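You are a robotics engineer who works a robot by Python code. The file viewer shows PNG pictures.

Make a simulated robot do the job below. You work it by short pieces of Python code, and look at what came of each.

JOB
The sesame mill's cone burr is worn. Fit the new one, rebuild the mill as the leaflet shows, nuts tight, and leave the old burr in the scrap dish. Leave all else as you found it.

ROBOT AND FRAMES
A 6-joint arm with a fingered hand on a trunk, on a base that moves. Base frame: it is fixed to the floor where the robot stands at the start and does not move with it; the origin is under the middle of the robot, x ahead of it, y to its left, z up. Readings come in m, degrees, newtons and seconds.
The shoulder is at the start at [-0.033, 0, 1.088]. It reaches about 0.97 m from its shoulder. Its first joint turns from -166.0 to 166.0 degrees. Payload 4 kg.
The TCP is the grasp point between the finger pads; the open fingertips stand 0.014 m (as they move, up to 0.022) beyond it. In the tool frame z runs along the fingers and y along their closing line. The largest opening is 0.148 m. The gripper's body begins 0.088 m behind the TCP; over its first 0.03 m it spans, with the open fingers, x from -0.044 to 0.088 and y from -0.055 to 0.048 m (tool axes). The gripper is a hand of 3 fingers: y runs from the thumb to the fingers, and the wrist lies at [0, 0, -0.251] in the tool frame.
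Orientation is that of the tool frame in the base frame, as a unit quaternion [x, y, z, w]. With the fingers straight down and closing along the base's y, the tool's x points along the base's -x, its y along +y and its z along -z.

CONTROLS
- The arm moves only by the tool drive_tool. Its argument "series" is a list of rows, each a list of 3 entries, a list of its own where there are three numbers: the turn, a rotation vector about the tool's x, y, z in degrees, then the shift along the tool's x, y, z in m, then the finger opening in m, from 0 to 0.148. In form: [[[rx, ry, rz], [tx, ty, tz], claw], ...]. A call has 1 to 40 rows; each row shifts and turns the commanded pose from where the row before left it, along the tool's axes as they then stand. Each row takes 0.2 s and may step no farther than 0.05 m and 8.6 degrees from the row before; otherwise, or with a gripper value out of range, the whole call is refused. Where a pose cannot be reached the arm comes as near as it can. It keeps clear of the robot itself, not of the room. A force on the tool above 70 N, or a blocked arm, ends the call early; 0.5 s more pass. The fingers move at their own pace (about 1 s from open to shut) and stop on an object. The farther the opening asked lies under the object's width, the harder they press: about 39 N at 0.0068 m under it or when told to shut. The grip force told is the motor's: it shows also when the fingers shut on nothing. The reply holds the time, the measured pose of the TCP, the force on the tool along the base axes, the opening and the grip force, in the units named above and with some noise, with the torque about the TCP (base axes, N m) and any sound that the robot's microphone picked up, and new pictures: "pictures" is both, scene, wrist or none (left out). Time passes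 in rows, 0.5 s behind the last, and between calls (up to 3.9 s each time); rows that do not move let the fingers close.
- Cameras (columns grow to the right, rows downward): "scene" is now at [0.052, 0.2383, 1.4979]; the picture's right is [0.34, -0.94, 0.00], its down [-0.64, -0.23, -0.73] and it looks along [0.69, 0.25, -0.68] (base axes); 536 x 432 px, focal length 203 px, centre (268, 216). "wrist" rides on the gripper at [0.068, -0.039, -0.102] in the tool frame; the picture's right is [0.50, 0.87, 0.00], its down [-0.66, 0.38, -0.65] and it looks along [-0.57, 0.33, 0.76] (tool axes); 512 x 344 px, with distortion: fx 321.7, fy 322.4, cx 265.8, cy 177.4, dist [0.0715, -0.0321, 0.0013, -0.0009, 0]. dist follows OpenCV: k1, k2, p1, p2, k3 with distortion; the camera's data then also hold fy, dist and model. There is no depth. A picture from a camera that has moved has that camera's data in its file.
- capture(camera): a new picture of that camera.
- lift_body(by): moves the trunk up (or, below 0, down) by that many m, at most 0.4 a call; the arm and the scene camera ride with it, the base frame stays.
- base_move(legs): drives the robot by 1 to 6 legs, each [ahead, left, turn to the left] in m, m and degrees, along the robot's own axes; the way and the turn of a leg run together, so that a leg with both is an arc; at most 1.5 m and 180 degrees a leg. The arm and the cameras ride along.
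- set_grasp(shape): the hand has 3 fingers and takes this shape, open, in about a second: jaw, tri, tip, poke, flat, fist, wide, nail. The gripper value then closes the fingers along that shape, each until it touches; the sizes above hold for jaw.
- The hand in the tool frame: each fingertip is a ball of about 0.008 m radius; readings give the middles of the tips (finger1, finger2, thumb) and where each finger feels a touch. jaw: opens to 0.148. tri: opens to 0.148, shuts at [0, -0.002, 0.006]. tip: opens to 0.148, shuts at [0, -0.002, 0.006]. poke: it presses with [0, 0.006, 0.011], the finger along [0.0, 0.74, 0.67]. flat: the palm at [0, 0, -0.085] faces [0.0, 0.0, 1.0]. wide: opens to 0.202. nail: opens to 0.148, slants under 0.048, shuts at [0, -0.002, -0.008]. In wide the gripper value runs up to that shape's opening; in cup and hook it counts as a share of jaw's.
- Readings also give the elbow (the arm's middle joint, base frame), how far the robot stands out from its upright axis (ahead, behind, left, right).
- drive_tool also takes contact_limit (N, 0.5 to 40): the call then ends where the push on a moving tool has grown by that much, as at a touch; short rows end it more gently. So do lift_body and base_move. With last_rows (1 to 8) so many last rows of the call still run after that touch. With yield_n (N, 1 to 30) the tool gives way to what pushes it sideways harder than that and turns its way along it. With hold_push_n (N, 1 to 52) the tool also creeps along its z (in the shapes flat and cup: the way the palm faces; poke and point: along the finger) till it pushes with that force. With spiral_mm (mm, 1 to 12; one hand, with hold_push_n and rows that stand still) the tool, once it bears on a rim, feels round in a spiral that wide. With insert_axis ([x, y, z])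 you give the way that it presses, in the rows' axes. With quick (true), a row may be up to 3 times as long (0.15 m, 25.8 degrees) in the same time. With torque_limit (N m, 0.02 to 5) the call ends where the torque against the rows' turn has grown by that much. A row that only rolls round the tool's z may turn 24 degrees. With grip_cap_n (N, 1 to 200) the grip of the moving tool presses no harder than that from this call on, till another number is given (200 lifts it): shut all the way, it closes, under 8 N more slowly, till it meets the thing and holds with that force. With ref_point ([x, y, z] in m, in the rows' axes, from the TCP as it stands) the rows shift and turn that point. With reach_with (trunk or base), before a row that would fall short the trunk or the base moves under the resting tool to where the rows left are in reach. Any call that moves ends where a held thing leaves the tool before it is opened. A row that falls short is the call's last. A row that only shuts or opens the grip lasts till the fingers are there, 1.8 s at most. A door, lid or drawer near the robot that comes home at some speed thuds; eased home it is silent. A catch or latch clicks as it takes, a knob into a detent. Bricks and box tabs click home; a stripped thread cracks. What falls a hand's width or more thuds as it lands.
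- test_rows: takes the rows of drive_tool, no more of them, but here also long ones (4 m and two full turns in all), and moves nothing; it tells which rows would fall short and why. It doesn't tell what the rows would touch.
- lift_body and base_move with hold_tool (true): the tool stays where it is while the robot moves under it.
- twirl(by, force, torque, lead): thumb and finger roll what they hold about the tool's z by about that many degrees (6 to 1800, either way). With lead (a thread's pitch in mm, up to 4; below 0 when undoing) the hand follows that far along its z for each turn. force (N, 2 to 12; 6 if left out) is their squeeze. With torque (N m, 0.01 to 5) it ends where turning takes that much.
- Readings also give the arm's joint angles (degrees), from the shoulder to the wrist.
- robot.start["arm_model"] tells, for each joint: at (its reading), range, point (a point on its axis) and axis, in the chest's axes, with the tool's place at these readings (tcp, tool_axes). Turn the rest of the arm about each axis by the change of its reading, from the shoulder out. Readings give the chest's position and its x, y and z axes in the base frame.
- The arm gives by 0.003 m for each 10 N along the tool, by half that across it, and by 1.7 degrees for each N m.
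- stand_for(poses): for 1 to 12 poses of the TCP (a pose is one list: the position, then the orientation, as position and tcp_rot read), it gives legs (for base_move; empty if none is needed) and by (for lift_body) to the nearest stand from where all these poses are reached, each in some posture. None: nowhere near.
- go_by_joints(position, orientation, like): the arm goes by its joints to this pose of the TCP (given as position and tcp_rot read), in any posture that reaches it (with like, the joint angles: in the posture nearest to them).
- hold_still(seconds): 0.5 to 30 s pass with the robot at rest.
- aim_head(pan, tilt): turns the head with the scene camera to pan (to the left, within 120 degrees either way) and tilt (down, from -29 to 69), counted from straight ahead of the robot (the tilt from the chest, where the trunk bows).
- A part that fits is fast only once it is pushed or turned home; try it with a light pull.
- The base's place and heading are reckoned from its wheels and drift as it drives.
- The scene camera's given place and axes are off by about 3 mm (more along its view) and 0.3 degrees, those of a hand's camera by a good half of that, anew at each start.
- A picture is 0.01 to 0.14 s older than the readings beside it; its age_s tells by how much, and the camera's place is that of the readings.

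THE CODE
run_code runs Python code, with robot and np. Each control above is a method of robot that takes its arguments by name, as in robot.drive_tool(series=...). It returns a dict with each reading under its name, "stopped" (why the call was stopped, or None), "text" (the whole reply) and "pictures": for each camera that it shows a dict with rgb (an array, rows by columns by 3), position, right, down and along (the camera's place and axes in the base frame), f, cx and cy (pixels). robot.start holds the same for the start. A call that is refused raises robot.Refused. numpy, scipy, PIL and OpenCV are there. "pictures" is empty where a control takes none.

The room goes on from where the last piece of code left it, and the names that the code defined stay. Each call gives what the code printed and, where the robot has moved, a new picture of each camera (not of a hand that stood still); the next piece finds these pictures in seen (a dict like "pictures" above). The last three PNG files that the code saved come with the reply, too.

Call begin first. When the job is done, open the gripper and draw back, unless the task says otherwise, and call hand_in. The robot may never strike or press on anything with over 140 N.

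Request:
begin()

```text
The code runs in /workdir/runs/start0.
clock: 0.0
position: [0.3665, -0.1823, 1.0296]
tcp_rot: [0.0, 1.0, 0.001, 0.0]
contact_force: [-0.3, 1.1, -0.3]
ft_torque: [0.0, -0.01, -0.03]
gripper_width: 0.1479
grip_force: 0.1
shape: jaw
fingertips: [[0.0708, 0.0408, 0.0063], [-0.071, 0.0405, 0.0052], [0.0, -0.0818, 0.0073]]
joint angles: [26.8, 6.2, 0.0, 109.1, 5.0, 56.5, -119.2]
elbow: [0.0947, -0.0334, 1.4396]
trunk travel left (down, up): [-0.24, 0.077]
robot x, y, heading: [-0.0014, -0.0002, -0.1]
stands out: [0.45, 0.297, 0.361, 0.274]
chest position: [-0.0616, -0.0014, 1.0931]
chest axes: [[0.987, 0.0, -0.1607], [0.0, 1.0, 0.0], [0.1607, 0.0, 0.987]]
head pan, tilt: [20.0, 43.2]
at 0 s; pictures: scene, wrist
```

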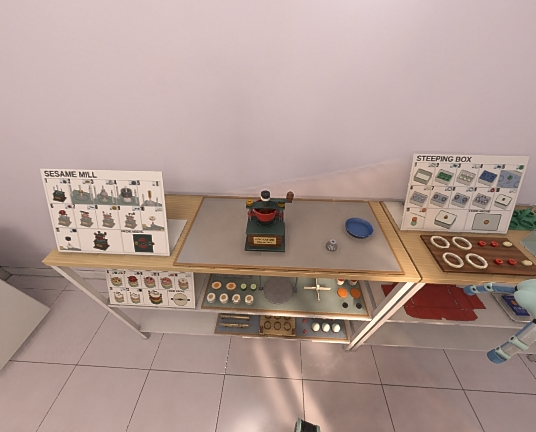

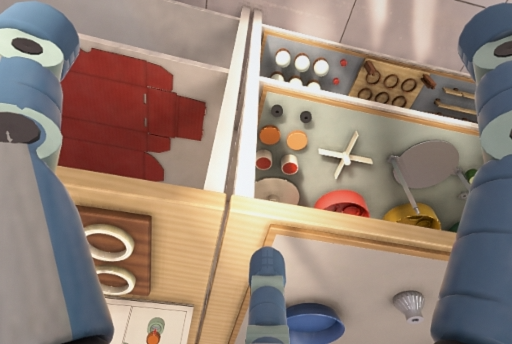

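```python
import numpy as np, cv2, json
from PIL import Image
s=robot.start
for k,v in s.items():
    if k not in('pictures','text'): print(k,v)
for c,p in s['pictures'].items():
    print(c,{k:v for k,v in p.items() if k!='rgb'})
im=s['pictures']['scene']['rgb']
Image.fromarray(im[150:290,30:400]).resize((1480,560),Image.LANCZOS).save('a.png')
```

```text
stopped None
clock 0.0
position [0.3665, -0.1823, 1.0296]
tcp_rot [0.0, 1.0, 0.001, 0.0]
contact_force [-0.3, 1.1, -0.3]
ft_torque [0.0, -0.01, -0.03]
gripper_width 0.1479
grip_force 0.1
shape jaw
fingertips [[0.0708, 0.0408, 0.0063], [-0.071, 0.0405, 0.0052], [0.0, -0.0818, 0.0073]]
joint angles [26.8, 6.2, 0.0, 109.1, 5.0, 56.5, -119.2]
elbow [0.0947, -0.0334, 1.4396]
trunk travel left (down, up) [-0.24, 0.077]
robot x, y, heading [-0.0014, -0.0002, -0.1]
stands out [0.45, 0.297, 0.361, 0.274]
chest position [-0.0616, -0.0014, 1.0931]
chest axes [[0.987, 0.0, -0.1607], [0.0, 1.0, 0.0], [0.1607, 0.0, 0.987]]
head pan, tilt [20.0, 43.2]
arm_model {'at': [26.75, 6.17, 0.0, 109.12, 4.98, 56.52, -119.21], 'range': [[-164.0, 164.0], [-84.0, 118.0], [0.0, 0.0], [2.0, 147.0], [-164.0, 164.0], [-115.0, 115.0], [-172.0, 172.0]], 'point': [[0.03, 0.0, -0.1675], [0.03, 0.0, 0.0], [0.0408, -0.0054, 0.1117], [0.0997, -0.0351, 0.3681], [0.2035, -0.0875, 0.3553], [0.3932, -0.1831, 0.2548], [0.4045, -0.1831, 0.1857]], 'axis': [[0.0, 0.0, -1.0], [0.4501, 0.893, 0.0], [0.0, 0.0, 0.0], [0.4501, 0.893, 0.0], [0.8073, -0.407, -0.4273], [0.4815, 0.8729, 0.0785], [0.1608, 0.0, -0.987]], 'slides': [False, False, False, False, False, False, False], 'tcp': [0.4336, -0.1831, 0.0074], 'tool_axes': [[-0.987, -0.0001, -0.1608], [-0.0001, 1.0, 0.0], [0.1608, 0.0, -0.987]]}
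scene {'position': array([0.052 , 0.2383, 1.4979]), 'right': array([ 0.342 , -0.9397,  0.    ]), 'down': array([-0.6429, -0.234 , -0.7293]), 'along': array([ 0.6853,  0.2494, -0.6842]), 'f': 202.7, 'cx': 268.0, 'cy': 216.0, 'age_s': 0.089}
wrist {'position': array([ 0.2994, -0.2219,  1.1338]), 'right': array([-4.994e-01,  8.664e-01,  8.000e-04]), 'down': array([0.6558, 0.3774, 0.6538]), 'along': array([ 0.5661,  0.3271, -0.7566]), 'f': 321.7, 'cx': 265.8, 'cy': 177.4, 'fy': 322.4, 'dist': array([ 0.0715, -0.0321,  0.0013, -0.0009,  0.    ]), 'model': 'radial', 'age_s': 0.094}
at 0 s; pictures: a.png
```

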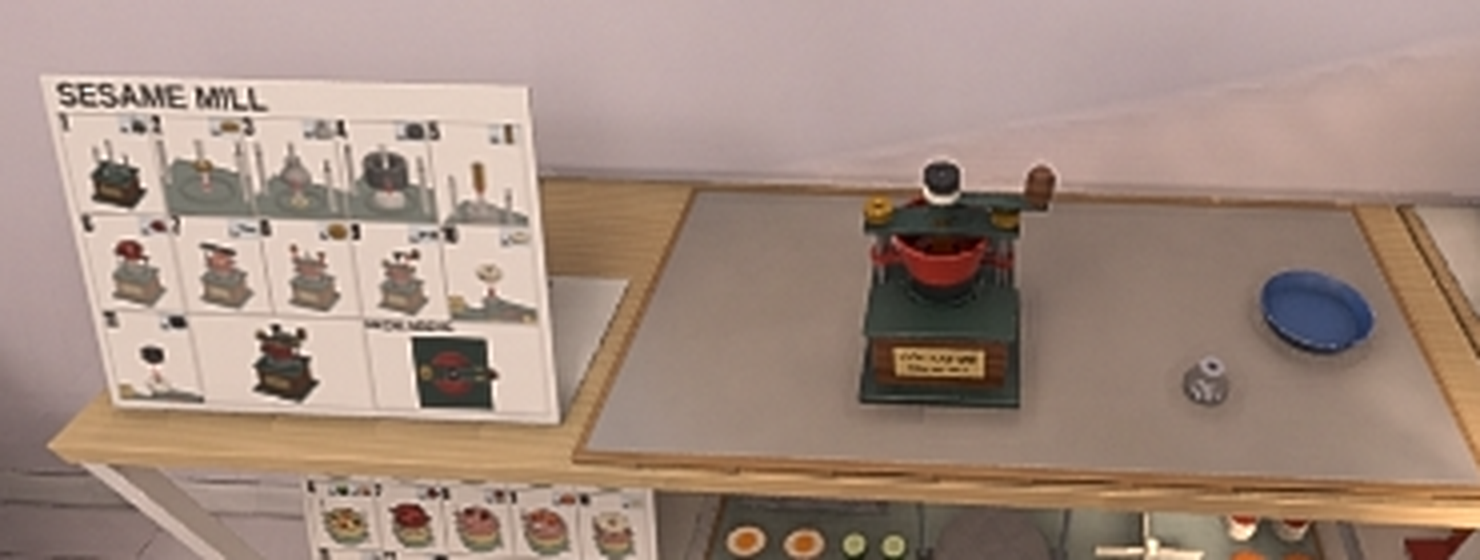

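```python
from scipy.spatial.transform import Rotation as Rot
np.set_printoptions(precision=4,suppress=True)
def ray(c,px):
    if 'dist' in c:
        K=np.array([[c['f'],0,c['cx']],[0,c['fy'],c['cy']],[0,0,1]])
        u=cv2.undistortPoints(np.array([[px]],float),K,np.array(c['dist']))[0,0]
    else: u=[(px[0]-c['cx'])/c['f'],(px[1]-c['cy'])/c['f']]
    d=u[0]*np.array(c['right'])+u[1]*np.array(c['down'])+np.array(c['along'])
    return np.array(c['position']),d/np.linalg.norm(d)
def proj(c,P):
    P=np.atleast_2d(P)-np.array(c['position'])
    q=np.stack([P@c['right'],P@c['down'],P@c['along']],1)
    if 'dist' in c:
        K=np.array([[c['f'],0,c['cx']],[0,c['fy'],c['cy']],[0,0,1]])
        return cv2.projectPoints(q,np.zeros(3),np.zeros(3),K,np.array(c['dist']))[0][:,0]
    return np.stack([c['cx']+c['f']*q[:,0]/q[:,2],c['cy']+c['f']*q[:,1]/q[:,2]],1)
def tri(*obs):
    A=np.zeros((3,3));b=np.zeros(3);rs=[ray(c,p) for c,p in obs]
    for o,d in rs:
        M=np.eye(3)-np.outer(d,d);A+=M;b+=M@o
    X=np.linalg.solve(A,b)
    return X,[float(round(np.linalg.norm(np.cross(X-o,d)),4)) for o,d in rs]
def onz(c,px,z):
    o,d=ray(c,px);return o+d*(z-o[2])/d[2]
S0=s['pictures']['scene'];W0=s['pictures']['wrist']
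print(tri((S0,(332,245)),(W0,(409,305))))
print(tri((S0,(403.5,273)),(W0,(271,228))))
z=tri((S0,(403.5,273)),(W0,(271,228)))[0][2]
for n,p in dict(matFL=(173,265),matBL=(203,197),matBR=(369,202),matFR=(403.5,273),millFL=(245,251),millFR=(285,252),dish=(359,230),leafL=(58,252),leafR=(170,256),tblFL=(42,261)).items(): print(n,onz(S0,p,z))
```

```text
(array([0.5829, 0.1772, 0.8988]), [0.0014, 0.0014])
(array([ 0.5558, -0.0679,  0.8832]), [0.0023, 0.0023])
matFL [0.316  0.6907 0.8832]
matBL [0.6867 0.8099 0.8832]
matBR [0.925  0.0417 0.8832]
matFR [ 0.5588 -0.069   0.8832]
millFL [0.4583 0.4778 0.8832]
millFR [0.5051 0.3358 0.8832]
dish [0.7168 0.0805 0.8832]
leafL [0.2158 1.1307 0.8832]
leafR [0.3438 0.7264 0.8832]
tblFL [0.1692 1.1429 0.8832]
at 0 s; pictures: none, as the robot has not moved
```

```python
last=dict(s)
def upd(r):
    global last
    last=r; return r
def brief(r):
    print('t',r['clock'],'stop',r['stopped'],'p',r['position'],'q',r['tcp_rot'],'F',r['contact_force'],'T',r['ft_torque'],'w',r['gripper_width'],'g',r['grip_force'])
def save(name,im,box=None,k=1):
    if box: im=im[box[1]:box[3],box[0]:box[2]]
    Image.fromarray(im).resize((int(im.shape[1]*k),int(im.shape[0]*k)),Image.BICUBIC).save(name)
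r=upd(robot.aim_head(pan=85,tilt=55)); a=r['pictures']['scene']['rgb']; print(r['text'])
r=upd(robot.aim_head(pan=20,tilt=68)); b=r['pictures']['scene']['rgb']
r=upd(robot.aim_head(pan=50,tilt=35))
save('a.png',np.hstack([a,b]))
```

```text
clock: 1.8
position: [0.3664, -0.1823, 1.0296]
tcp_rot: [0.0, 1.0, 0.001, 0.0]
contact_force: [0.0, -0.1, -0.2]
ft_torque: [0.01, 0.01, -0.01]
gripper_width: 0.1479
grip_force: 0.1
shape: jaw
fingertips: [[0.0708, 0.0408, 0.0063], [-0.071, 0.0405, 0.0052], [0.0, -0.0818, 0.0073]]
joint angles: [26.8, 6.2, 0.0, 109.1, 5.0, 56.5, -119.2]
elbow: [0.0947, -0.0334, 1.4396]
trunk travel left (down, up): [-0.24, 0.077]
robot x, y, heading: [-0.0014, -0.0002, -0.1]
stands out: [0.45, 0.297, 0.4, 0.274]
chest position: [-0.0616, -0.0014, 1.0931]
chest axes: [[0.987, 0.0, -0.1607], [0.0, 1.0, 0.0], [0.1607, 0.0, 0.987]]
head pan, tilt: [85.0, 55.1]
at 5 s; pictures: scene, wrist, a.png
```

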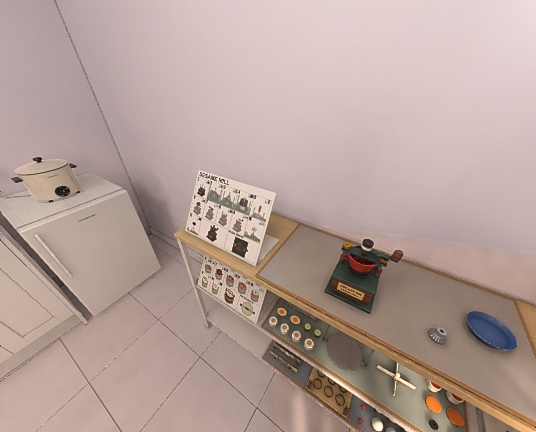

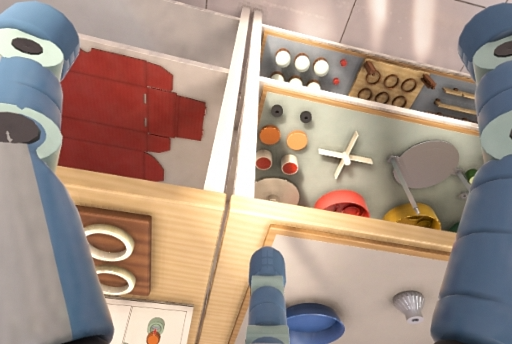

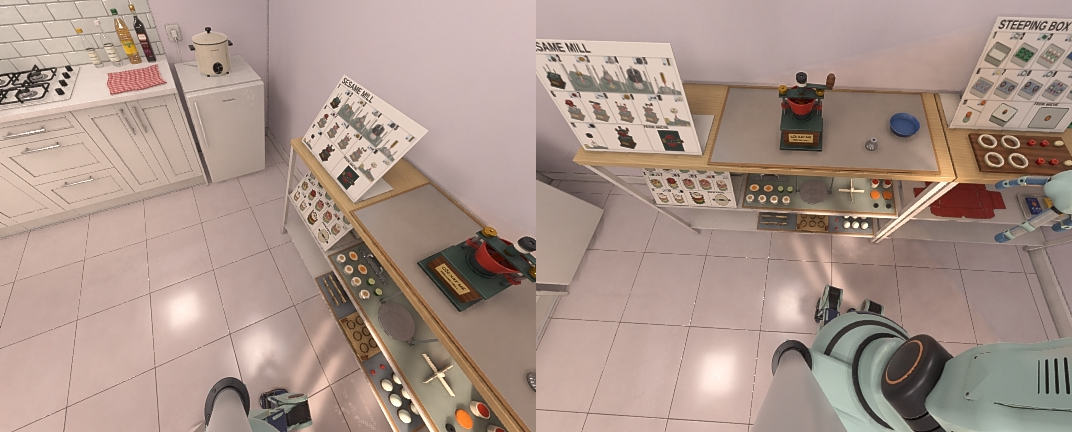

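```python
def pose(r=None):
    r=r or last
    return np.array(r['position'],float),Rot.from_quat(r['tcp_rot'])
grip=0.148
def rows_to(p1,R1,w=None,step=0.03,astep=7.0,start=None,minrows=1):
    p0,R0=start or pose()
    w=grip if w is None else w
    p1=np.array(p1,float); rv=(R0.inv()*R1).as_rotvec()
    n=int(max(minrows,np.ceil(np.linalg.norm(p1-p0)/step),np.ceil(np.degrees(np.linalg.norm(rv))/astep)))
    rows=[]
    for i in range(n):
        Ri=R0*Rot.from_rotvec(rv*i/n)
        rows.append([np.degrees(rv/n).tolist(),Ri.inv().apply((p1-p0)/n).tolist(),float(w)])
    return rows
def drive(rows,**kw):
    r=None
    for i in range(0,len(rows),40):
        r=upd(robot.drive_tool(series=rows[i:i+40],**kw))
        if r['stopped']: break
    return r
def move(p1,R1=None,w=None,step=0.03,astep=7.0,v=True,**kw):
    global grip
    if w is not None: grip=w
    if R1 is None: R1=pose()[1]
    r=drive(rows_to(p1,R1,grip,step,astep),**kw)
    if v: brief(r)
    return r
def test(p1,R1):
    r=robot.test_rows(series=rows_to(p1,R1,step=0.05,astep=8.5)); print(r['text']); return r
r=move([0.33,-0.15,1.2])
r=upd(robot.base_move(legs=[[0,0,17.8],[0,0.68,0]])); print(r['text'])
r=upd(robot.aim_head(pan=0,tilt=35))
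```

```text
t 6.6 stop None p [0.33, -0.1516, 1.2028] q [0.0, 1.0, 0.0, 0.001] F [-0.3, -0.4, -0.7] T [0.01, 0.0, 0.0] w 0.1479 g 0.1
clock: 13.8
position: [0.1566, 0.6048, 1.2026]
tcp_rot: [-0.152, 0.988, 0.0, 0.0]
contact_force: [0.6, -0.4, 0.2]
ft_torque: [0.0, 0.02, 0.02]
gripper_width: 0.1479
grip_force: 0.1
shape: jaw
fingertips: [[0.0708, 0.0408, 0.0063], [-0.071, 0.0405, 0.0052], [0.0, -0.0818, 0.0073]]
joint angles: [26.9, -7.3, 0.0, 96.5, 4.2, 82.5, -117.2]
elbow: [-0.189, 0.6628, 1.4617]
trunk travel left (down, up): [-0.24, 0.077]
robot x, y, heading: [-0.2034, 0.6517, 17.1]
stands out: [0.412, 0.297, 0.403, 0.26]
chest position: [-0.2624, 0.633, 1.0929]
chest axes: [[0.9421, 0.2943, -0.1607], [-0.2982, 0.9545, -0.0005], [0.1532, 0.0484, 0.987]]
head pan, tilt: [49.9, 34.9]
at 15 s; pictures: scene, wrist
```

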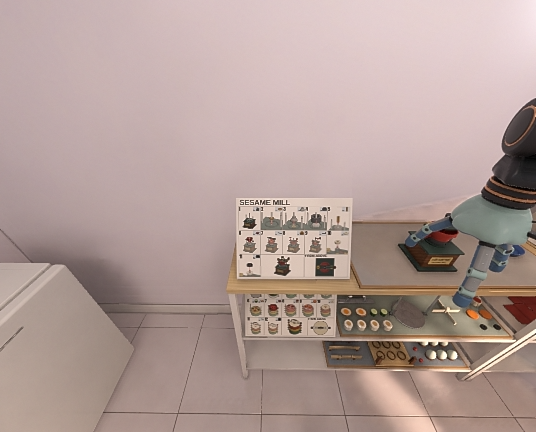

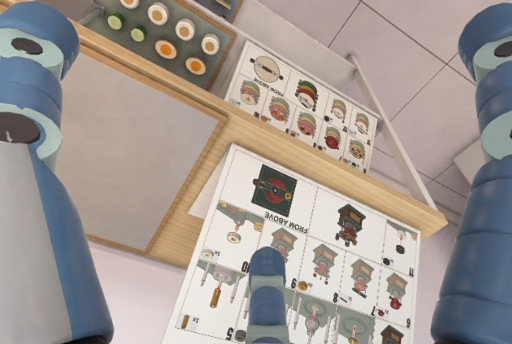

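```python
S1=seen['scene'];W1=seen['wrist']
BR,e=tri((S1,(350,279)),(W1,(233,144)));print(BR,e)
BL,e=tri((S1,(237,278)),(W1,(421,225)));print(BL,e)
TR,e=tri((S1,(351,198)),(S0,(162,172)));print(TR,e)
TL,e=tri((S1,(236,198)),(S0,(40,169)));print(TL,e)
# camera in tool frame
p0,R0=pose(s)
CP=R0.inv().apply(W0['position']-p0)
CR=np.stack([R0.inv().apply(W0[k]) for k in('right','down','along')],1)
print(CP,CR)
def campose(cpos,look,right):
    a=np.array(look,float);a/=np.linalg.norm(a)
    rr=np.array(right,float);rr-=a*(a@rr);rr/=np.linalg.norm(rr)
    M=np.stack([rr,np.cross(a,rr),a],1)
    R=Rot.from_matrix(M@CR.T)
    return np.array(cpos)-R.apply(CP),R
ex=(BR-BL);ex/=np.linalg.norm(ex); ey=(TL-BL+TR-BR)/2; H=np.linalg.norm(ey); ey/=H
nL=np.cross(ex,ey);print(ex,ey,nL,H,np.linalg.norm(BR-BL))
C=(BL+BR+TL+TR)/4
for sg in(1,-1):
    p,R=campose(C+nL*0.3,-nL,sg*ex);print(p,R.as_matrix());test(p,R)
```

```text
[0.3355 0.7267 0.897 ] [0.0013, 0.0013]
[0.2179 1.1238 0.8838] [0.0081, 0.0081]
[0.4905 0.775  1.143 ] [0.0017, 0.0017]
[0.3598 1.1677 1.1475] [0.0015, 0.0015]
[ 0.0671 -0.0394 -0.1043] [[ 0.4994 -0.6558 -0.5661]
 [ 0.8664  0.3787  0.3256]
 [ 0.0009 -0.653   0.7573]]
[ 0.2839 -0.9583  0.0319] [0.4972 0.1544 0.8538] [-0.8231 -0.2265  0.5203] 0.29854254131043123 0.4144443661664258
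[0.2155 0.9107 1.1142] [[-0.002   0.3278  0.9447]
 [-0.4928 -0.8224  0.2844]
 [ 0.8702 -0.465   0.1632]]
every row is in reach
fingertips at the last pose, as now bent (base frame): [[0.234, 0.844, 1.158], [0.235, 0.914, 1.035], [0.195, 0.98, 1.154]]
[0.2061 0.9088 1.0985] [[-0.9302  0.2082  0.3022]
 [ 0.2362  0.9699  0.0588]
 [-0.2809  0.1261 -0.9514]]
every row is in reach
fingertips at the last pose, as now bent (base frame): [[0.151, 0.966, 1.078], [0.283, 0.933, 1.118], [0.191, 0.83, 1.083]]
at 15 s; pictures: scene, wrist
```

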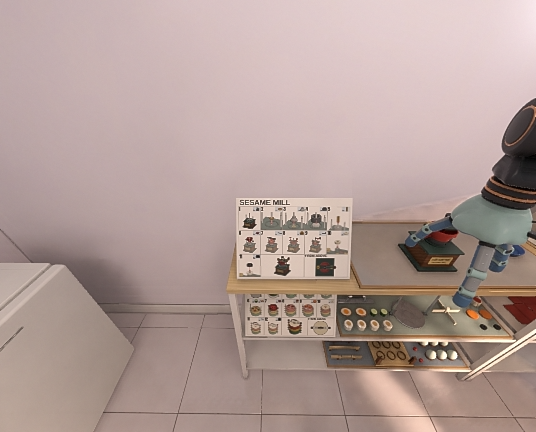

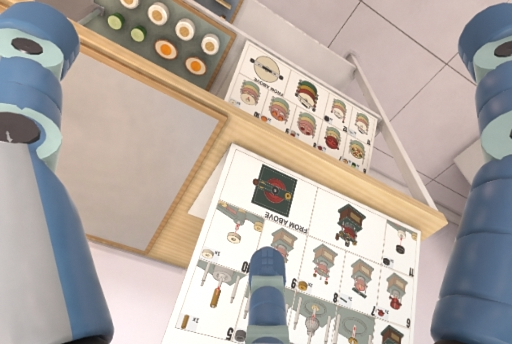

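```python
ex=np.array([0.304,-0.953,0]); ey=np.array([0.497,0.158,0.853]); nL=np.cross(ex,ey)
C=(BR+TL)/2
p,R=campose(C+nL*0.3,-nL,-ex)
move(p,R)
r=upd(robot.set_grasp(shape='wide')); grip=0.202
def cap(c='wrist'):
    r=robot.capture(camera=c); return r['pictures'][c]
w=cap(); save('a.png',w['rgb'][::-1,::-1],k=2.5)
```

```text
t 18.0 stop None p [0.2058, 0.902, 1.1046] q [0.107, 0.982, 0.062, 0.143] F [-0.1, -0.4, 0.1] T [0.05, 0.01, 0.01] w 0.1479 g 0.1
at 19 s; pictures: scene, wrist, a.png
```

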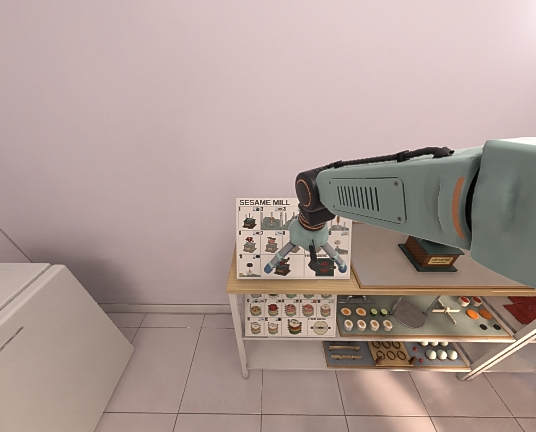

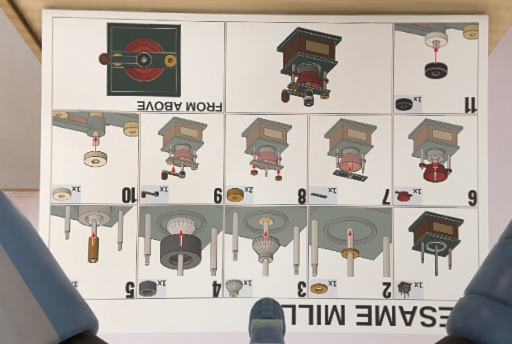

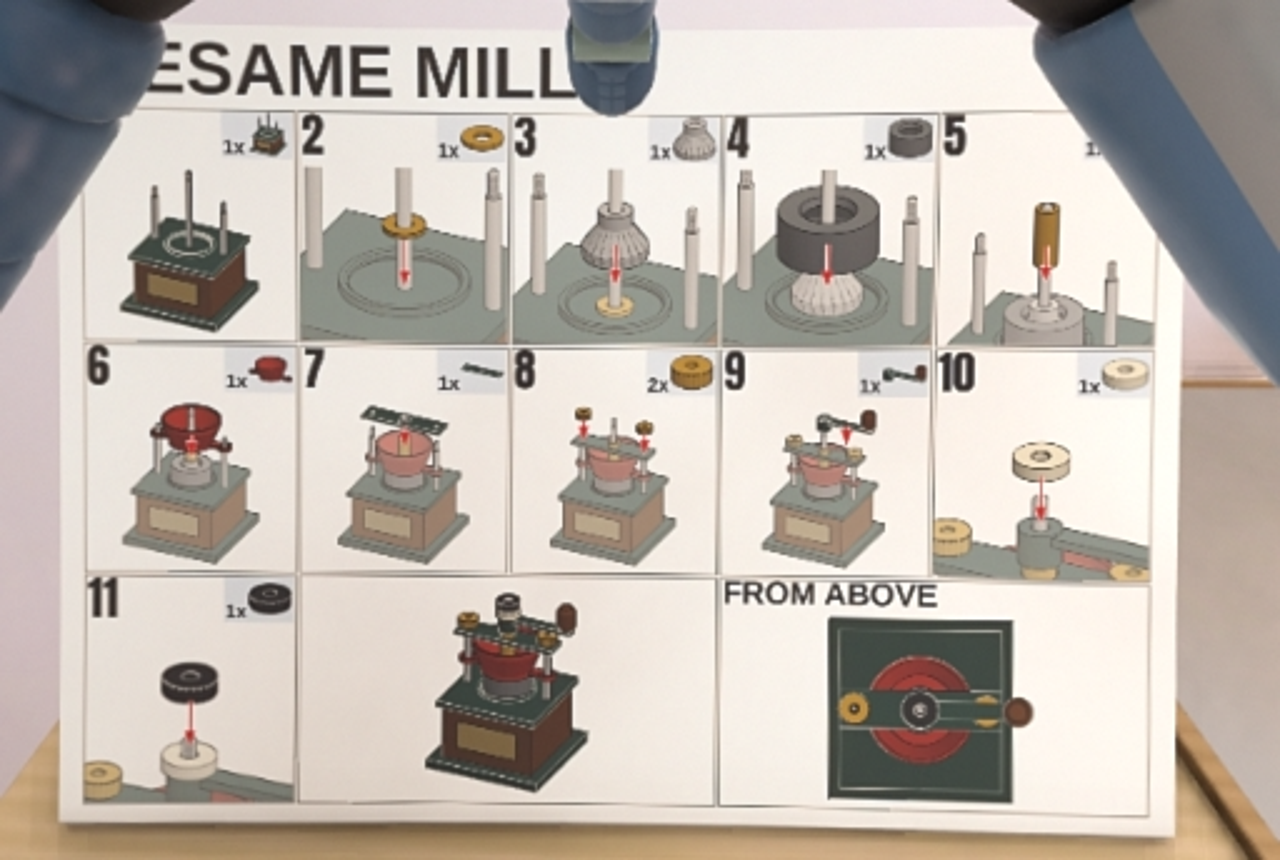

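```python
ims=[]
for dx,dy in((-0.06,0.06),(0.09,0.06),(0.09,-0.05),(-0.07,-0.05)):
    p,R=campose(C+nL*0.245+ex*dx+ey*dy,-nL,-ex)
    move(p,R); w=cap(); ims.append(w)
def rect(w,x0,x1,y0,y1,ppm):
    xs=np.arange(x0,x1,1/ppm);ys=np.arange(y1,y0,-1/ppm)
    X,Y=np.meshgrid(xs,ys);P=C+X.reshape(-1,1)*ex+Y.reshape(-1,1)*ey
    uv=proj(w,P).reshape(*X.shape,2).astype(np.float32)
    return cv2.remap(w['rgb'],uv[...,0],uv[...,1],cv2.INTER_CUBIC)
save('a.png',np.hstack([rect(ims[0],-0.2,0.03,0.01,0.125,4000),rect(ims[1],0.03,0.21,0.01,0.125,4000)]))
save('b.png',np.hstack([rect(ims[3],-0.2,0.03,-0.15,0.035,4000),rect(ims[2],0.03,0.21,-0.15,0.035,4000)]))
```

```text
t 20.3 stop None p [0.2616, 0.9841, 1.123] q [0.106, 0.982, 0.062, 0.141] F [-0.5, 0.9, -0.3] T [-0.02, 0.01, 0.01] w 0.2004 g 0.0
t 22.0 stop None p [0.3052, 0.8408, 1.1261] q [0.106, 0.982, 0.063, 0.141] F [-0.3, 0.4, -0.3] T [-0.03, 0.0, 0.02] w 0.2004 g 0.1
t 23.1 stop None p [0.2489, 0.8254, 1.0327] q [0.106, 0.982, 0.063, 0.141] F [-1.0, -0.4, -0.4] T [0.0, 0.02, 0.0] w 0.2004 g 0.2
t 24.8 stop None p [0.2044, 0.9737, 1.0318] q [0.103, 0.983, 0.061, 0.142] F [-1.2, 0.7, 0.6] T [0.01, -0.03, 0.01] w 0.2004 g 0.0
at 25 s; pictures: scene, wrist, a.png, b.png
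```

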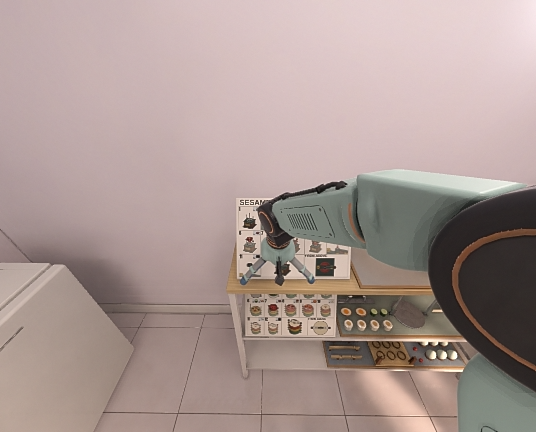

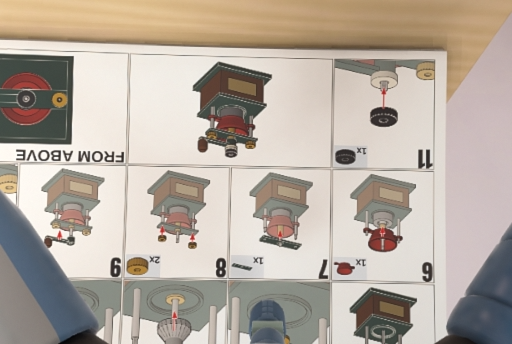

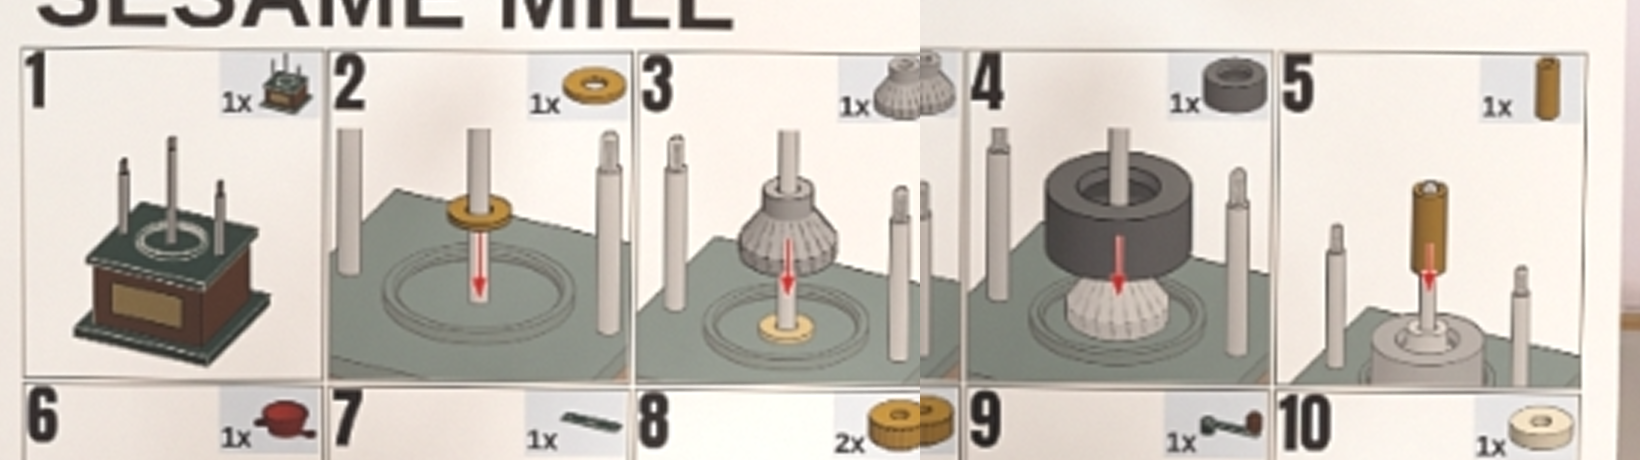

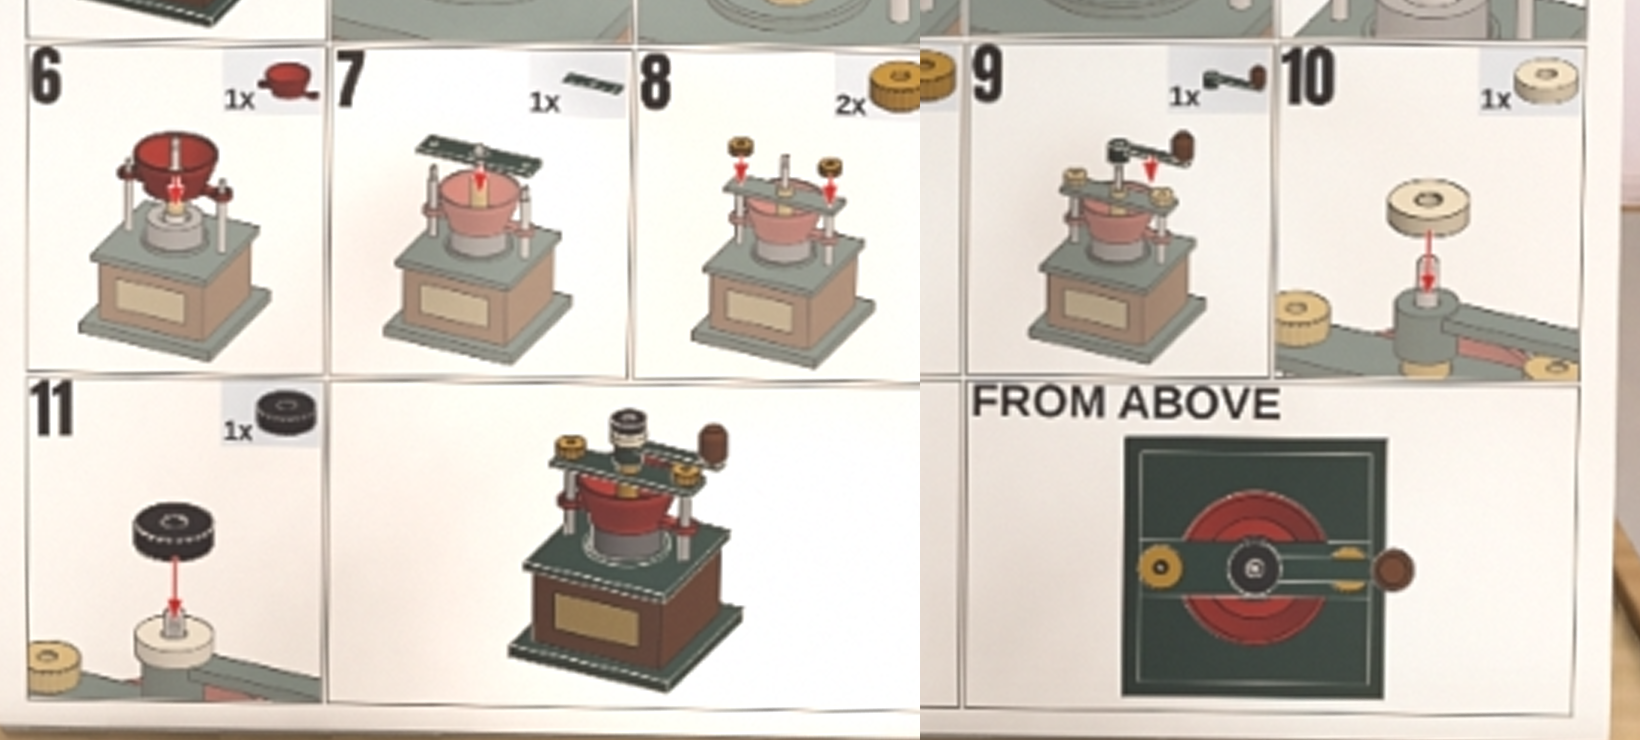

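```python
TH=np.radians(17.7); U=np.array([np.cos(TH),np.sin(TH),0]); V=np.array([-np.sin(TH),np.cos(TH),0]); Z=np.array([0,0,1.])
def T(u,v,z): return u*U+v*V+z*Z
def iT(p): p=np.array(p); return np.array([p@U,p@V,p@Z])
def Rd(yaw=0): return Rot.from_euler('z',np.degrees(TH)+yaw,degrees=True)*Rot.from_quat([0,1,0,0])
print(iT(last['position']), iT([*last['robot x, y, heading'][:2],0]))
move(T(0.33,0.75,1.15),Rd(0))
move(T(0.22,0.68,1.25),Rd(0))
r=upd(robot.set_grasp(shape='tip')); grip=0.148
move(T(0.22,0.68,1.25),Rd(0),w=0.04)
print(last['text'])
```

```text
[0.4908 0.8655 1.0318] [0.0044 0.6826 0.    ]
t 26.9 stop None p [0.0875, 0.8141, 1.1516] q [-0.153, 0.988, 0.005, 0.001] F [0.4, 1.3, -0.4] T [0.02, -0.01, 0.01] w 0.2004 g 0.1
t 28.5 stop None p [0.0046, 0.7129, 1.2481] q [-0.157, 0.988, -0.003, -0.001] F [-0.1, 0.2, 0.0] T [-0.01, 0.01, 0.0] w 0.2004 g 0.1
t 30.1 stop None p [0.002, 0.717, 1.2514] q [-0.153, 0.988, 0.0, 0.001] F [-0.3, -0.1, 0.1] T [0.0, -0.01, -0.02] w 0.1165 g 0.1
clock: 30.1
position: [0.002, 0.717, 1.2514]
tcp_rot: [-0.153, 0.988, 0.0, 0.001]
contact_force: [-0.3, -0.1, 0.1]
ft_torque: [0.0, -0.01, -0.02]
gripper_width: 0.1165
grip_force: 0.1
shape: tip
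fingertips: [[0.0541, 0.0311, 0.0057], [-0.054, 0.0316, 0.0062], [0.0004, -0.0655, 0.0066]]
joint angles: [0.1, -29.9, 0.0, 108.6, 0.1, 91.8, -90.3]
elbow: [-0.3268, 0.6156, 1.4516]
joints allow a turn about the tool's z of: [260.0, -80.0]
trunk travel left (down, up): [-0.24, 0.077]
robot x, y, heading: [-0.2033, 0.6516, 17.1]
stands out: [0.291, 0.297, 0.335, 0.26]
chest position: [-0.2629, 0.6348, 1.0934]
chest axes: [[0.9421, 0.2944, -0.1607], [-0.2982, 0.9545, 0.0], [0.1534, 0.0479, 0.987]]
head pan, tilt: [0.0, 34.9]
at 30 s; pictures: scene, wrist
```

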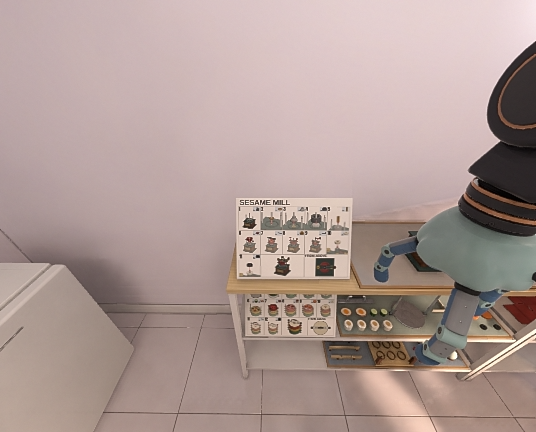

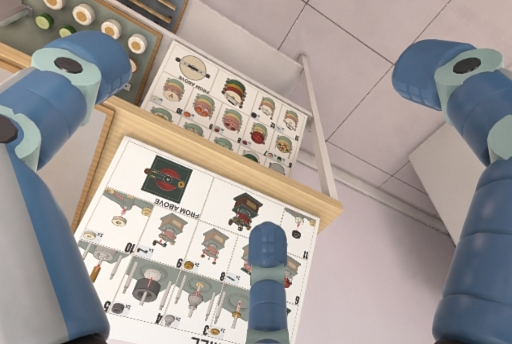

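```python
r=upd(robot.base_move(legs=[[0,-0.53,0.5],[0.135,0,0]])); print(r['text'])
r=upd(robot.aim_head(pan=-15,tilt=45))
print(iT(last['position']), iT([*last['robot x, y, heading'][:2],0]))
```

```text
clock: 38.1
position: [0.2925, 0.2428, 1.252]
tcp_rot: [-0.158, 0.987, 0.001, 0.002]
contact_force: [-0.8, 0.2, 0.0]
ft_torque: [-0.03, -0.01, -0.03]
gripper_width: 0.0398
grip_force: 0.1
shape: tip
fingertips: [[0.0248, 0.0134, 0.0065], [-0.0246, 0.0144, 0.0058], [0.0002, -0.0287, 0.0063]]
joint angles: [0.2, -29.9, 0.0, 108.7, 0.1, 91.8, -90.4]
elbow: [-0.0359, 0.1376, 1.4513]
trunk travel left (down, up): [-0.24, 0.077]
robot x, y, heading: [0.088, 0.1707, 18.1]
stands out: [0.278, 0.297, 0.335, 0.26]
chest position: [0.0286, 0.157, 1.0929]
chest axes: [[0.9387, 0.3052, -0.1603], [-0.3092, 0.951, 0.0], [0.1525, 0.0496, 0.9871]]
head pan, tilt: [0.0, 34.9]
[0.3537 0.1433 1.2502] [0.136  0.1359 0.    ]
at 39 s; pictures: scene, wrist
```

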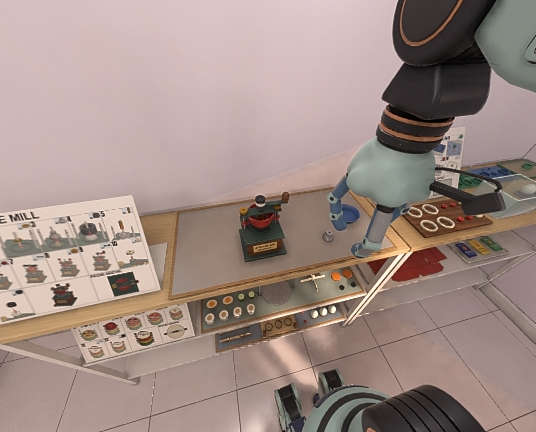

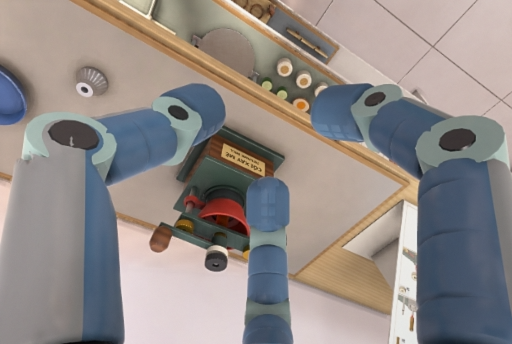

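```python
X,e=tri((seen['scene'],(260.5,197)),(seen['wrist'],(216,262)));print(iT(X),e)
X,e=tri((seen['scene'],(285,193)),(seen['wrist'],(158,246)));print(iT(X),e)
def setw(w,n=1,**kw):
    global grip
    grip=w
    return drive([[[0,0,0],[0,0,0],w]]*n,**kw)
setw(0.148)
move(T(0.58,0.22,1.2),Rd(0))
A1=cap(); save('a.png',A1['rgb'][::-1,::-1],k=2.5)
print(last['text'])
```

```text
[0.6464 0.2346 1.1021] [0.0055, 0.0055]
[0.6507 0.1562 1.1004] [0.0038, 0.0038]
t 42.9 stop None p [0.483, 0.3829, 1.1997] q [-0.154, 0.988, -0.001, -0.002] F [0.5, -0.5, -0.6] T [0.02, 0.0, 0.01] w 0.1474 g 0.1
clock: 42.9
position: [0.483, 0.3829, 1.1997]
tcp_rot: [-0.154, 0.988, -0.001, -0.002]
contact_force: [0.5, -0.5, -0.6]
ft_torque: [0.02, 0.0, 0.01]
gripper_width: 0.1474
grip_force: 0.1
shape: tip
fingertips: [[0.0712, 0.0406, 0.0057], [-0.0715, 0.0405, 0.0057], [0.0003, -0.0824, 0.0067]]
joint angles: [-10.1, 5.6, 0.0, 79.8, -1.6, 85.8, -79.6]
elbow: [0.179, 0.221, 1.4404]
joints allow a turn about the tool's z of: [250.0, -90.0]
trunk travel left (down, up): [-0.24, 0.077]
robot x, y, heading: [0.0883, 0.1708, 18.1]
stands out: [0.523, 0.297, 0.352, 0.26]
chest position: [0.0298, 0.1568, 1.0927]
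chest axes: [[0.9387, 0.3052, -0.1606], [-0.3092, 0.951, 0.0], [0.1527, 0.0497, 0.987]]
head pan, tilt: [-15.0, 45.0]
at 43 s; pictures: scene, wrist, a.png
```

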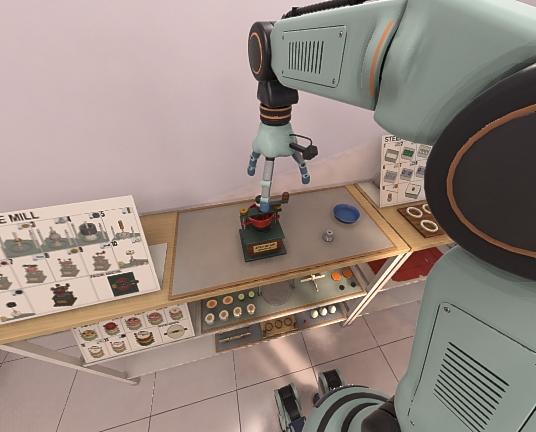

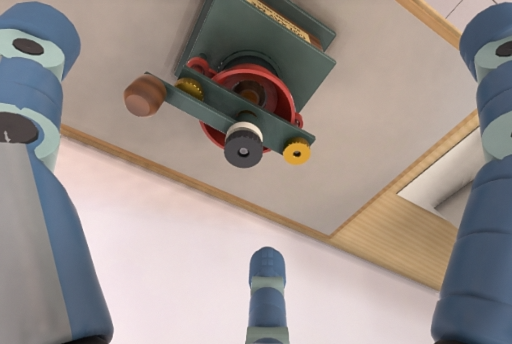

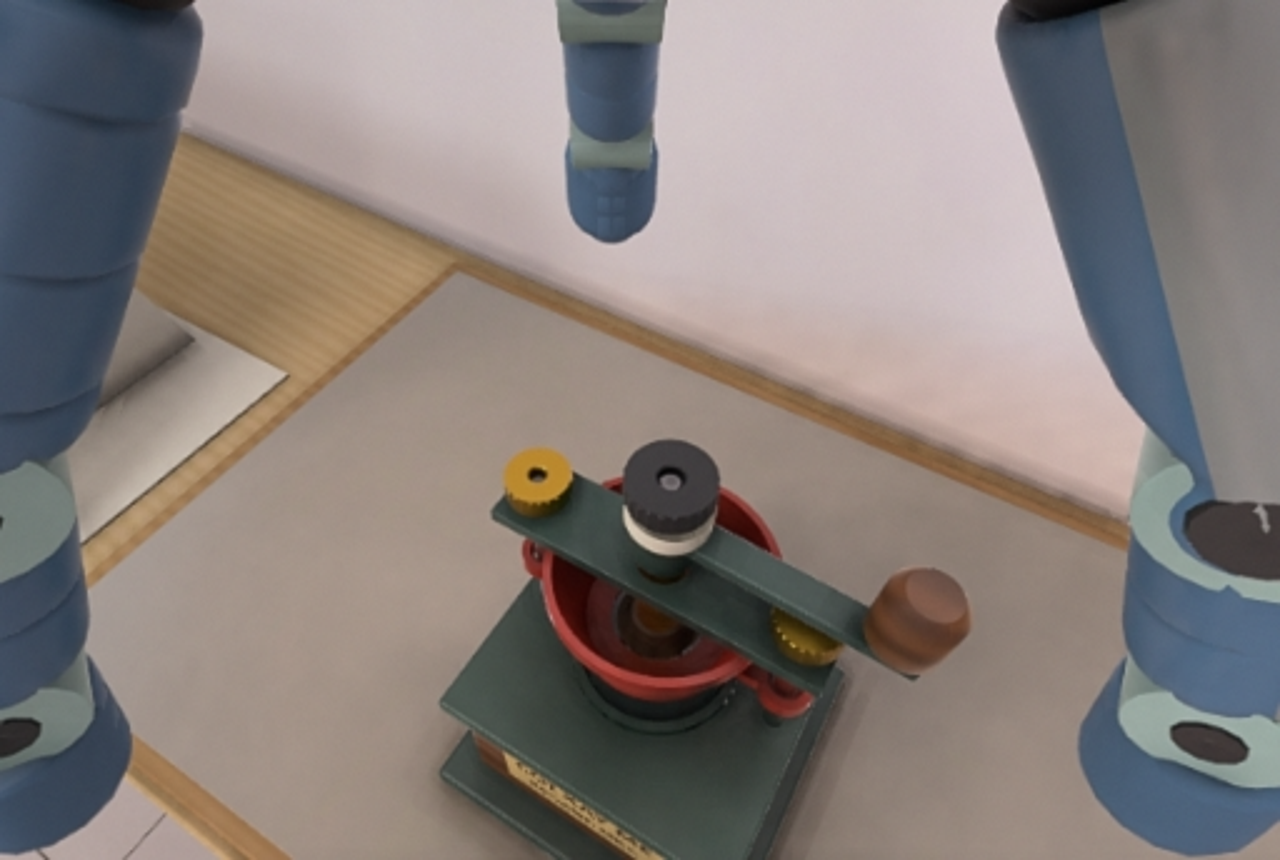

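```python
X,e=tri((A1,(243.5,151.5)),(S0 if 0 else r['pictures']['scene'],(260.5,197)));print(iT(X),e)
def yaw_of(R):
    x=R.apply([-1,0,0]); return np.degrees(np.arctan2(x@V,x@U))
def settle(p,R,tol=0.0006,n=3,v=False):
    for i in range(n):
        r=drive([[[0,0,0],[0,0,0],grip]]) if i==0 else last
        pp,RR=pose()
        if np.linalg.norm(pp-p)<tol and (RR.inv()*R).magnitude()<0.004: break
        move(p,R,v=False)
    if v: brief(last)
def snap():
    r=robot.capture(camera='wrist'); c=dict(r['pictures']['wrist'])
    src=r if 'position' in r else last
    c['tcp']=np.array(src['position']); c['q']=np.array(src['tcp_rot']); return c
views=[]
for yw in (60,0,-60,-120,-180,-240):
    move(T(0.646,0.236,1.145),Rd(yw),astep=8); 
    drive([[[0,0,0],[0,0,0],grip]]); 
    views.append(snap()); print(iT(views[-1]['tcp']),views[-1]['q'])
save('a.png',np.vstack([np.hstack([v['rgb'] for v in views[:3]]),np.hstack([v['rgb'] for v in views[3:]])]))
print(robot.capture(camera='wrist').keys())
```

```text
[0.6384 0.2346 1.1137] [0.0021, 0.0021]
t 44.9 stop None p [0.5463, 0.4238, 1.1465] q [-0.628, 0.778, -0.001, 0.0] F [0.1, -0.4, -0.1] T [-0.02, 0.02, 0.02] w 0.1474 g 0.1
[0.6495 0.2377 1.1465] [-0.627  0.779 -0.001  0.   ]
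t 47.2 stop None p [0.5436, 0.4198, 1.1438] q [-0.154, 0.988, -0.002, 0.0] F [0.7, -0.6, -0.1] T [0.01, 0.01, 0.0] w 0.1474 g 0.0
[0.6453 0.2347 1.1439] [-0.157  0.988 -0.002  0.001]
t 49.5 stop None p [0.5431, 0.4228, 1.1459] q [0.363, 0.932, 0.002, -0.001] F [0.5, 0.8, -0.4] T [0.0, 0.02, 0.01] w 0.1474 g 0.1
[0.6459 0.2377 1.1459] [0.363 0.932 0.001 0.   ]
t 51.7 stop None p [0.5441, 0.4211, 1.1434] q [0.78, 0.626, 0.0, 0.0] F [-0.3, -0.2, 0.2] T [0.05, -0.02, 0.0] w 0.1474 g 0.0
[0.6464 0.2357 1.1434] [0.779 0.627 0.    0.   ]
t 53.9 stop None p [0.544, 0.4219, 1.1465] q [0.988, 0.155, 0.0, -0.001] F [-0.9, 0.8, -0.2] T [-0.04, 0.02, 0.0] w 0.1474 g 0.0
[0.6464 0.2366 1.1464] [0.988 0.156 0.    0.   ]
t 56.1 stop None p [0.5445, 0.4215, 1.1442] q [0.932, -0.362, -0.001, 0.0] F [0.0, -0.7, 0.3] T [0.0, 0.0, -0.02] w 0.1474 g 0.1
[0.6468 0.2359 1.1444] [ 0.932 -0.362 -0.001  0.   ]
dict_keys(['stopped', 'text', 'taken', 'pictures'])
at 56 s; pictures: scene, wrist, a.png
```

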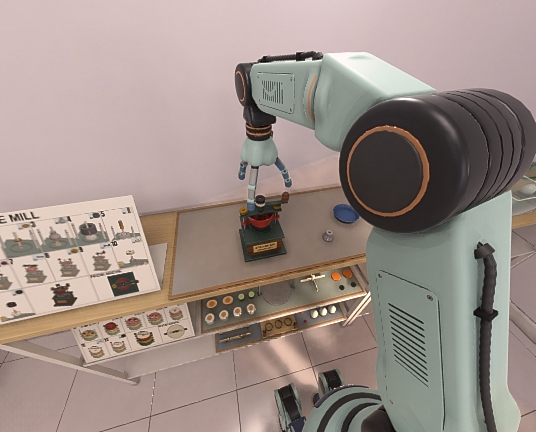

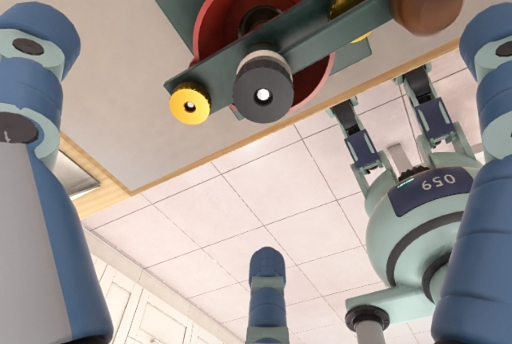

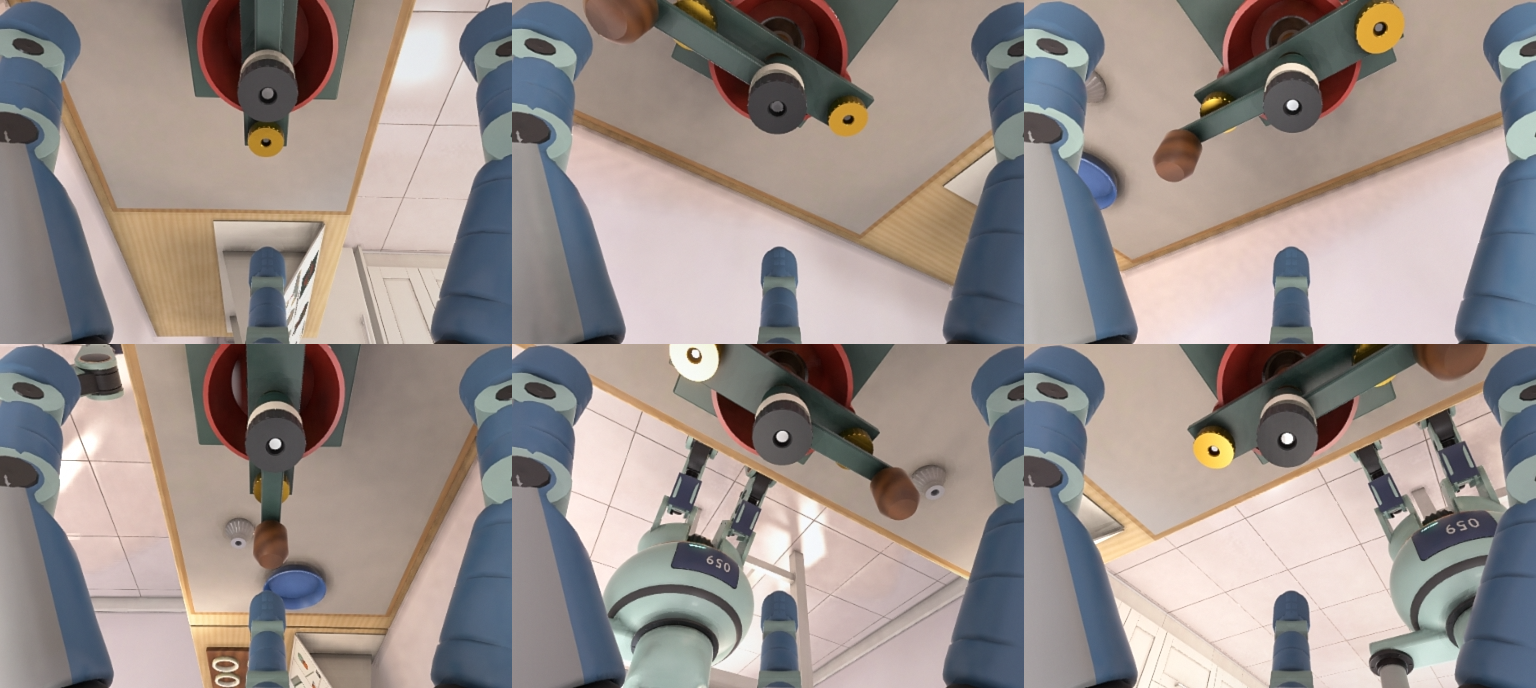

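```python
def crop(c,ctr,h=40,k=5,grid=True,marks=None,gain=1.0):
    x0=int(round(ctr[0]))-h;y0=int(round(ctr[1]))-h
    M=np.array([[k,0,-(x0-0.5)*k-0.5],[0,k,-(y0-0.5)*k-0.5]],float)
    im=cv2.warpAffine(c['rgb'],M,(2*h*k,2*h*k),flags=cv2.INTER_CUBIC)
    if gain!=1: im=(255*(im/255.)**(1/gain)).astype(np.uint8)
    if grid:
        for x in range((x0//10+1)*10,x0+2*h,10):
            X=int(M[0,0]*x+M[0,2]);cv2.line(im,(X,0),(X,6),(0,255,0),1)
            if x%20==0: cv2.putText(im,str(x),(X-12,18),0,0.4,(0,255,0),1)
        for y in range((y0//10+1)*10,y0+2*h,10):
            Y=int(M[1,1]*y+M[1,2]);cv2.line(im,(0,Y),(6,Y),(0,255,0),1)
            if y%20==0: cv2.putText(im,str(y),(8,Y+4),0,0.4,(0,255,0),1)
    if marks is not None:
        for m in marks:
            q=(M[:,:2]@np.array(m)+M[:,2]); cv2.circle(im,(int(round(q[0])),int(round(q[1]))),1,(0,255,255),-1)
    return im
def tile(ims,n):
    ims=list(ims)
    while len(ims)%n: ims.append(np.zeros_like(ims[0]))
    return np.vstack([np.hstack(ims[i:i+n]) for i in range(0,len(ims),n)])
bn=[(268,94),(265,106),(268,105),(275,100),(270,92),(263,95)]
X,e=tri(*zip(views,bn));print(iT(X),e)
ln=[(265,142),(336,119),(356,29),None,(183,10),(190,106)]
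X2,e=tri(*[(v,p) for v,p in zip(views,ln) if p]);print(iT(X2),e)
save('a.png',tile([crop(v,p,gain=1.5) for v,p in zip(views,bn)],3))
save('b.png',tile([crop(v,p) for v,p in zip(views,ln) if p],3))
for v in views:
    R=Rot.from_quat(v['q']); print(R.inv().apply(v['position']-v['tcp']), R.inv().apply(v['along']),R.inv().apply(v['right']))
```

```text
[0.6498 0.2369 1.095 ] [0.0012, 0.0013, 0.0014, 0.0011, 0.0016, 0.0007]
[0.6512 0.2919 1.0585] [0.0009, 0.0016, 0.002, 0.0018, 0.0012]
[ 0.0673 -0.039  -0.1021] [-0.5678  0.328   0.7551] [0.5014 0.8652 0.0012]
[ 0.0675 -0.0377 -0.1025] [-0.5656  0.3295  0.7559] [ 0.5019  0.865  -0.0017]
[ 0.068  -0.0379 -0.1019] [-0.5655  0.327   0.7571] [ 0.4985  0.8669 -0.0022]
[ 0.0674 -0.04   -0.1031] [-0.5669  0.3262  0.7565] [0.499  0.8667 0.0003]
[ 0.0688 -0.039  -0.1014] [-0.5673  0.3252  0.7566] [0.4992 0.8665 0.0018]
[ 0.0671 -0.0386 -0.1025] [-0.5667  0.3252  0.7571] [0.501  0.8654 0.0034]
at 56 s; pictures: a.png, b.png
```

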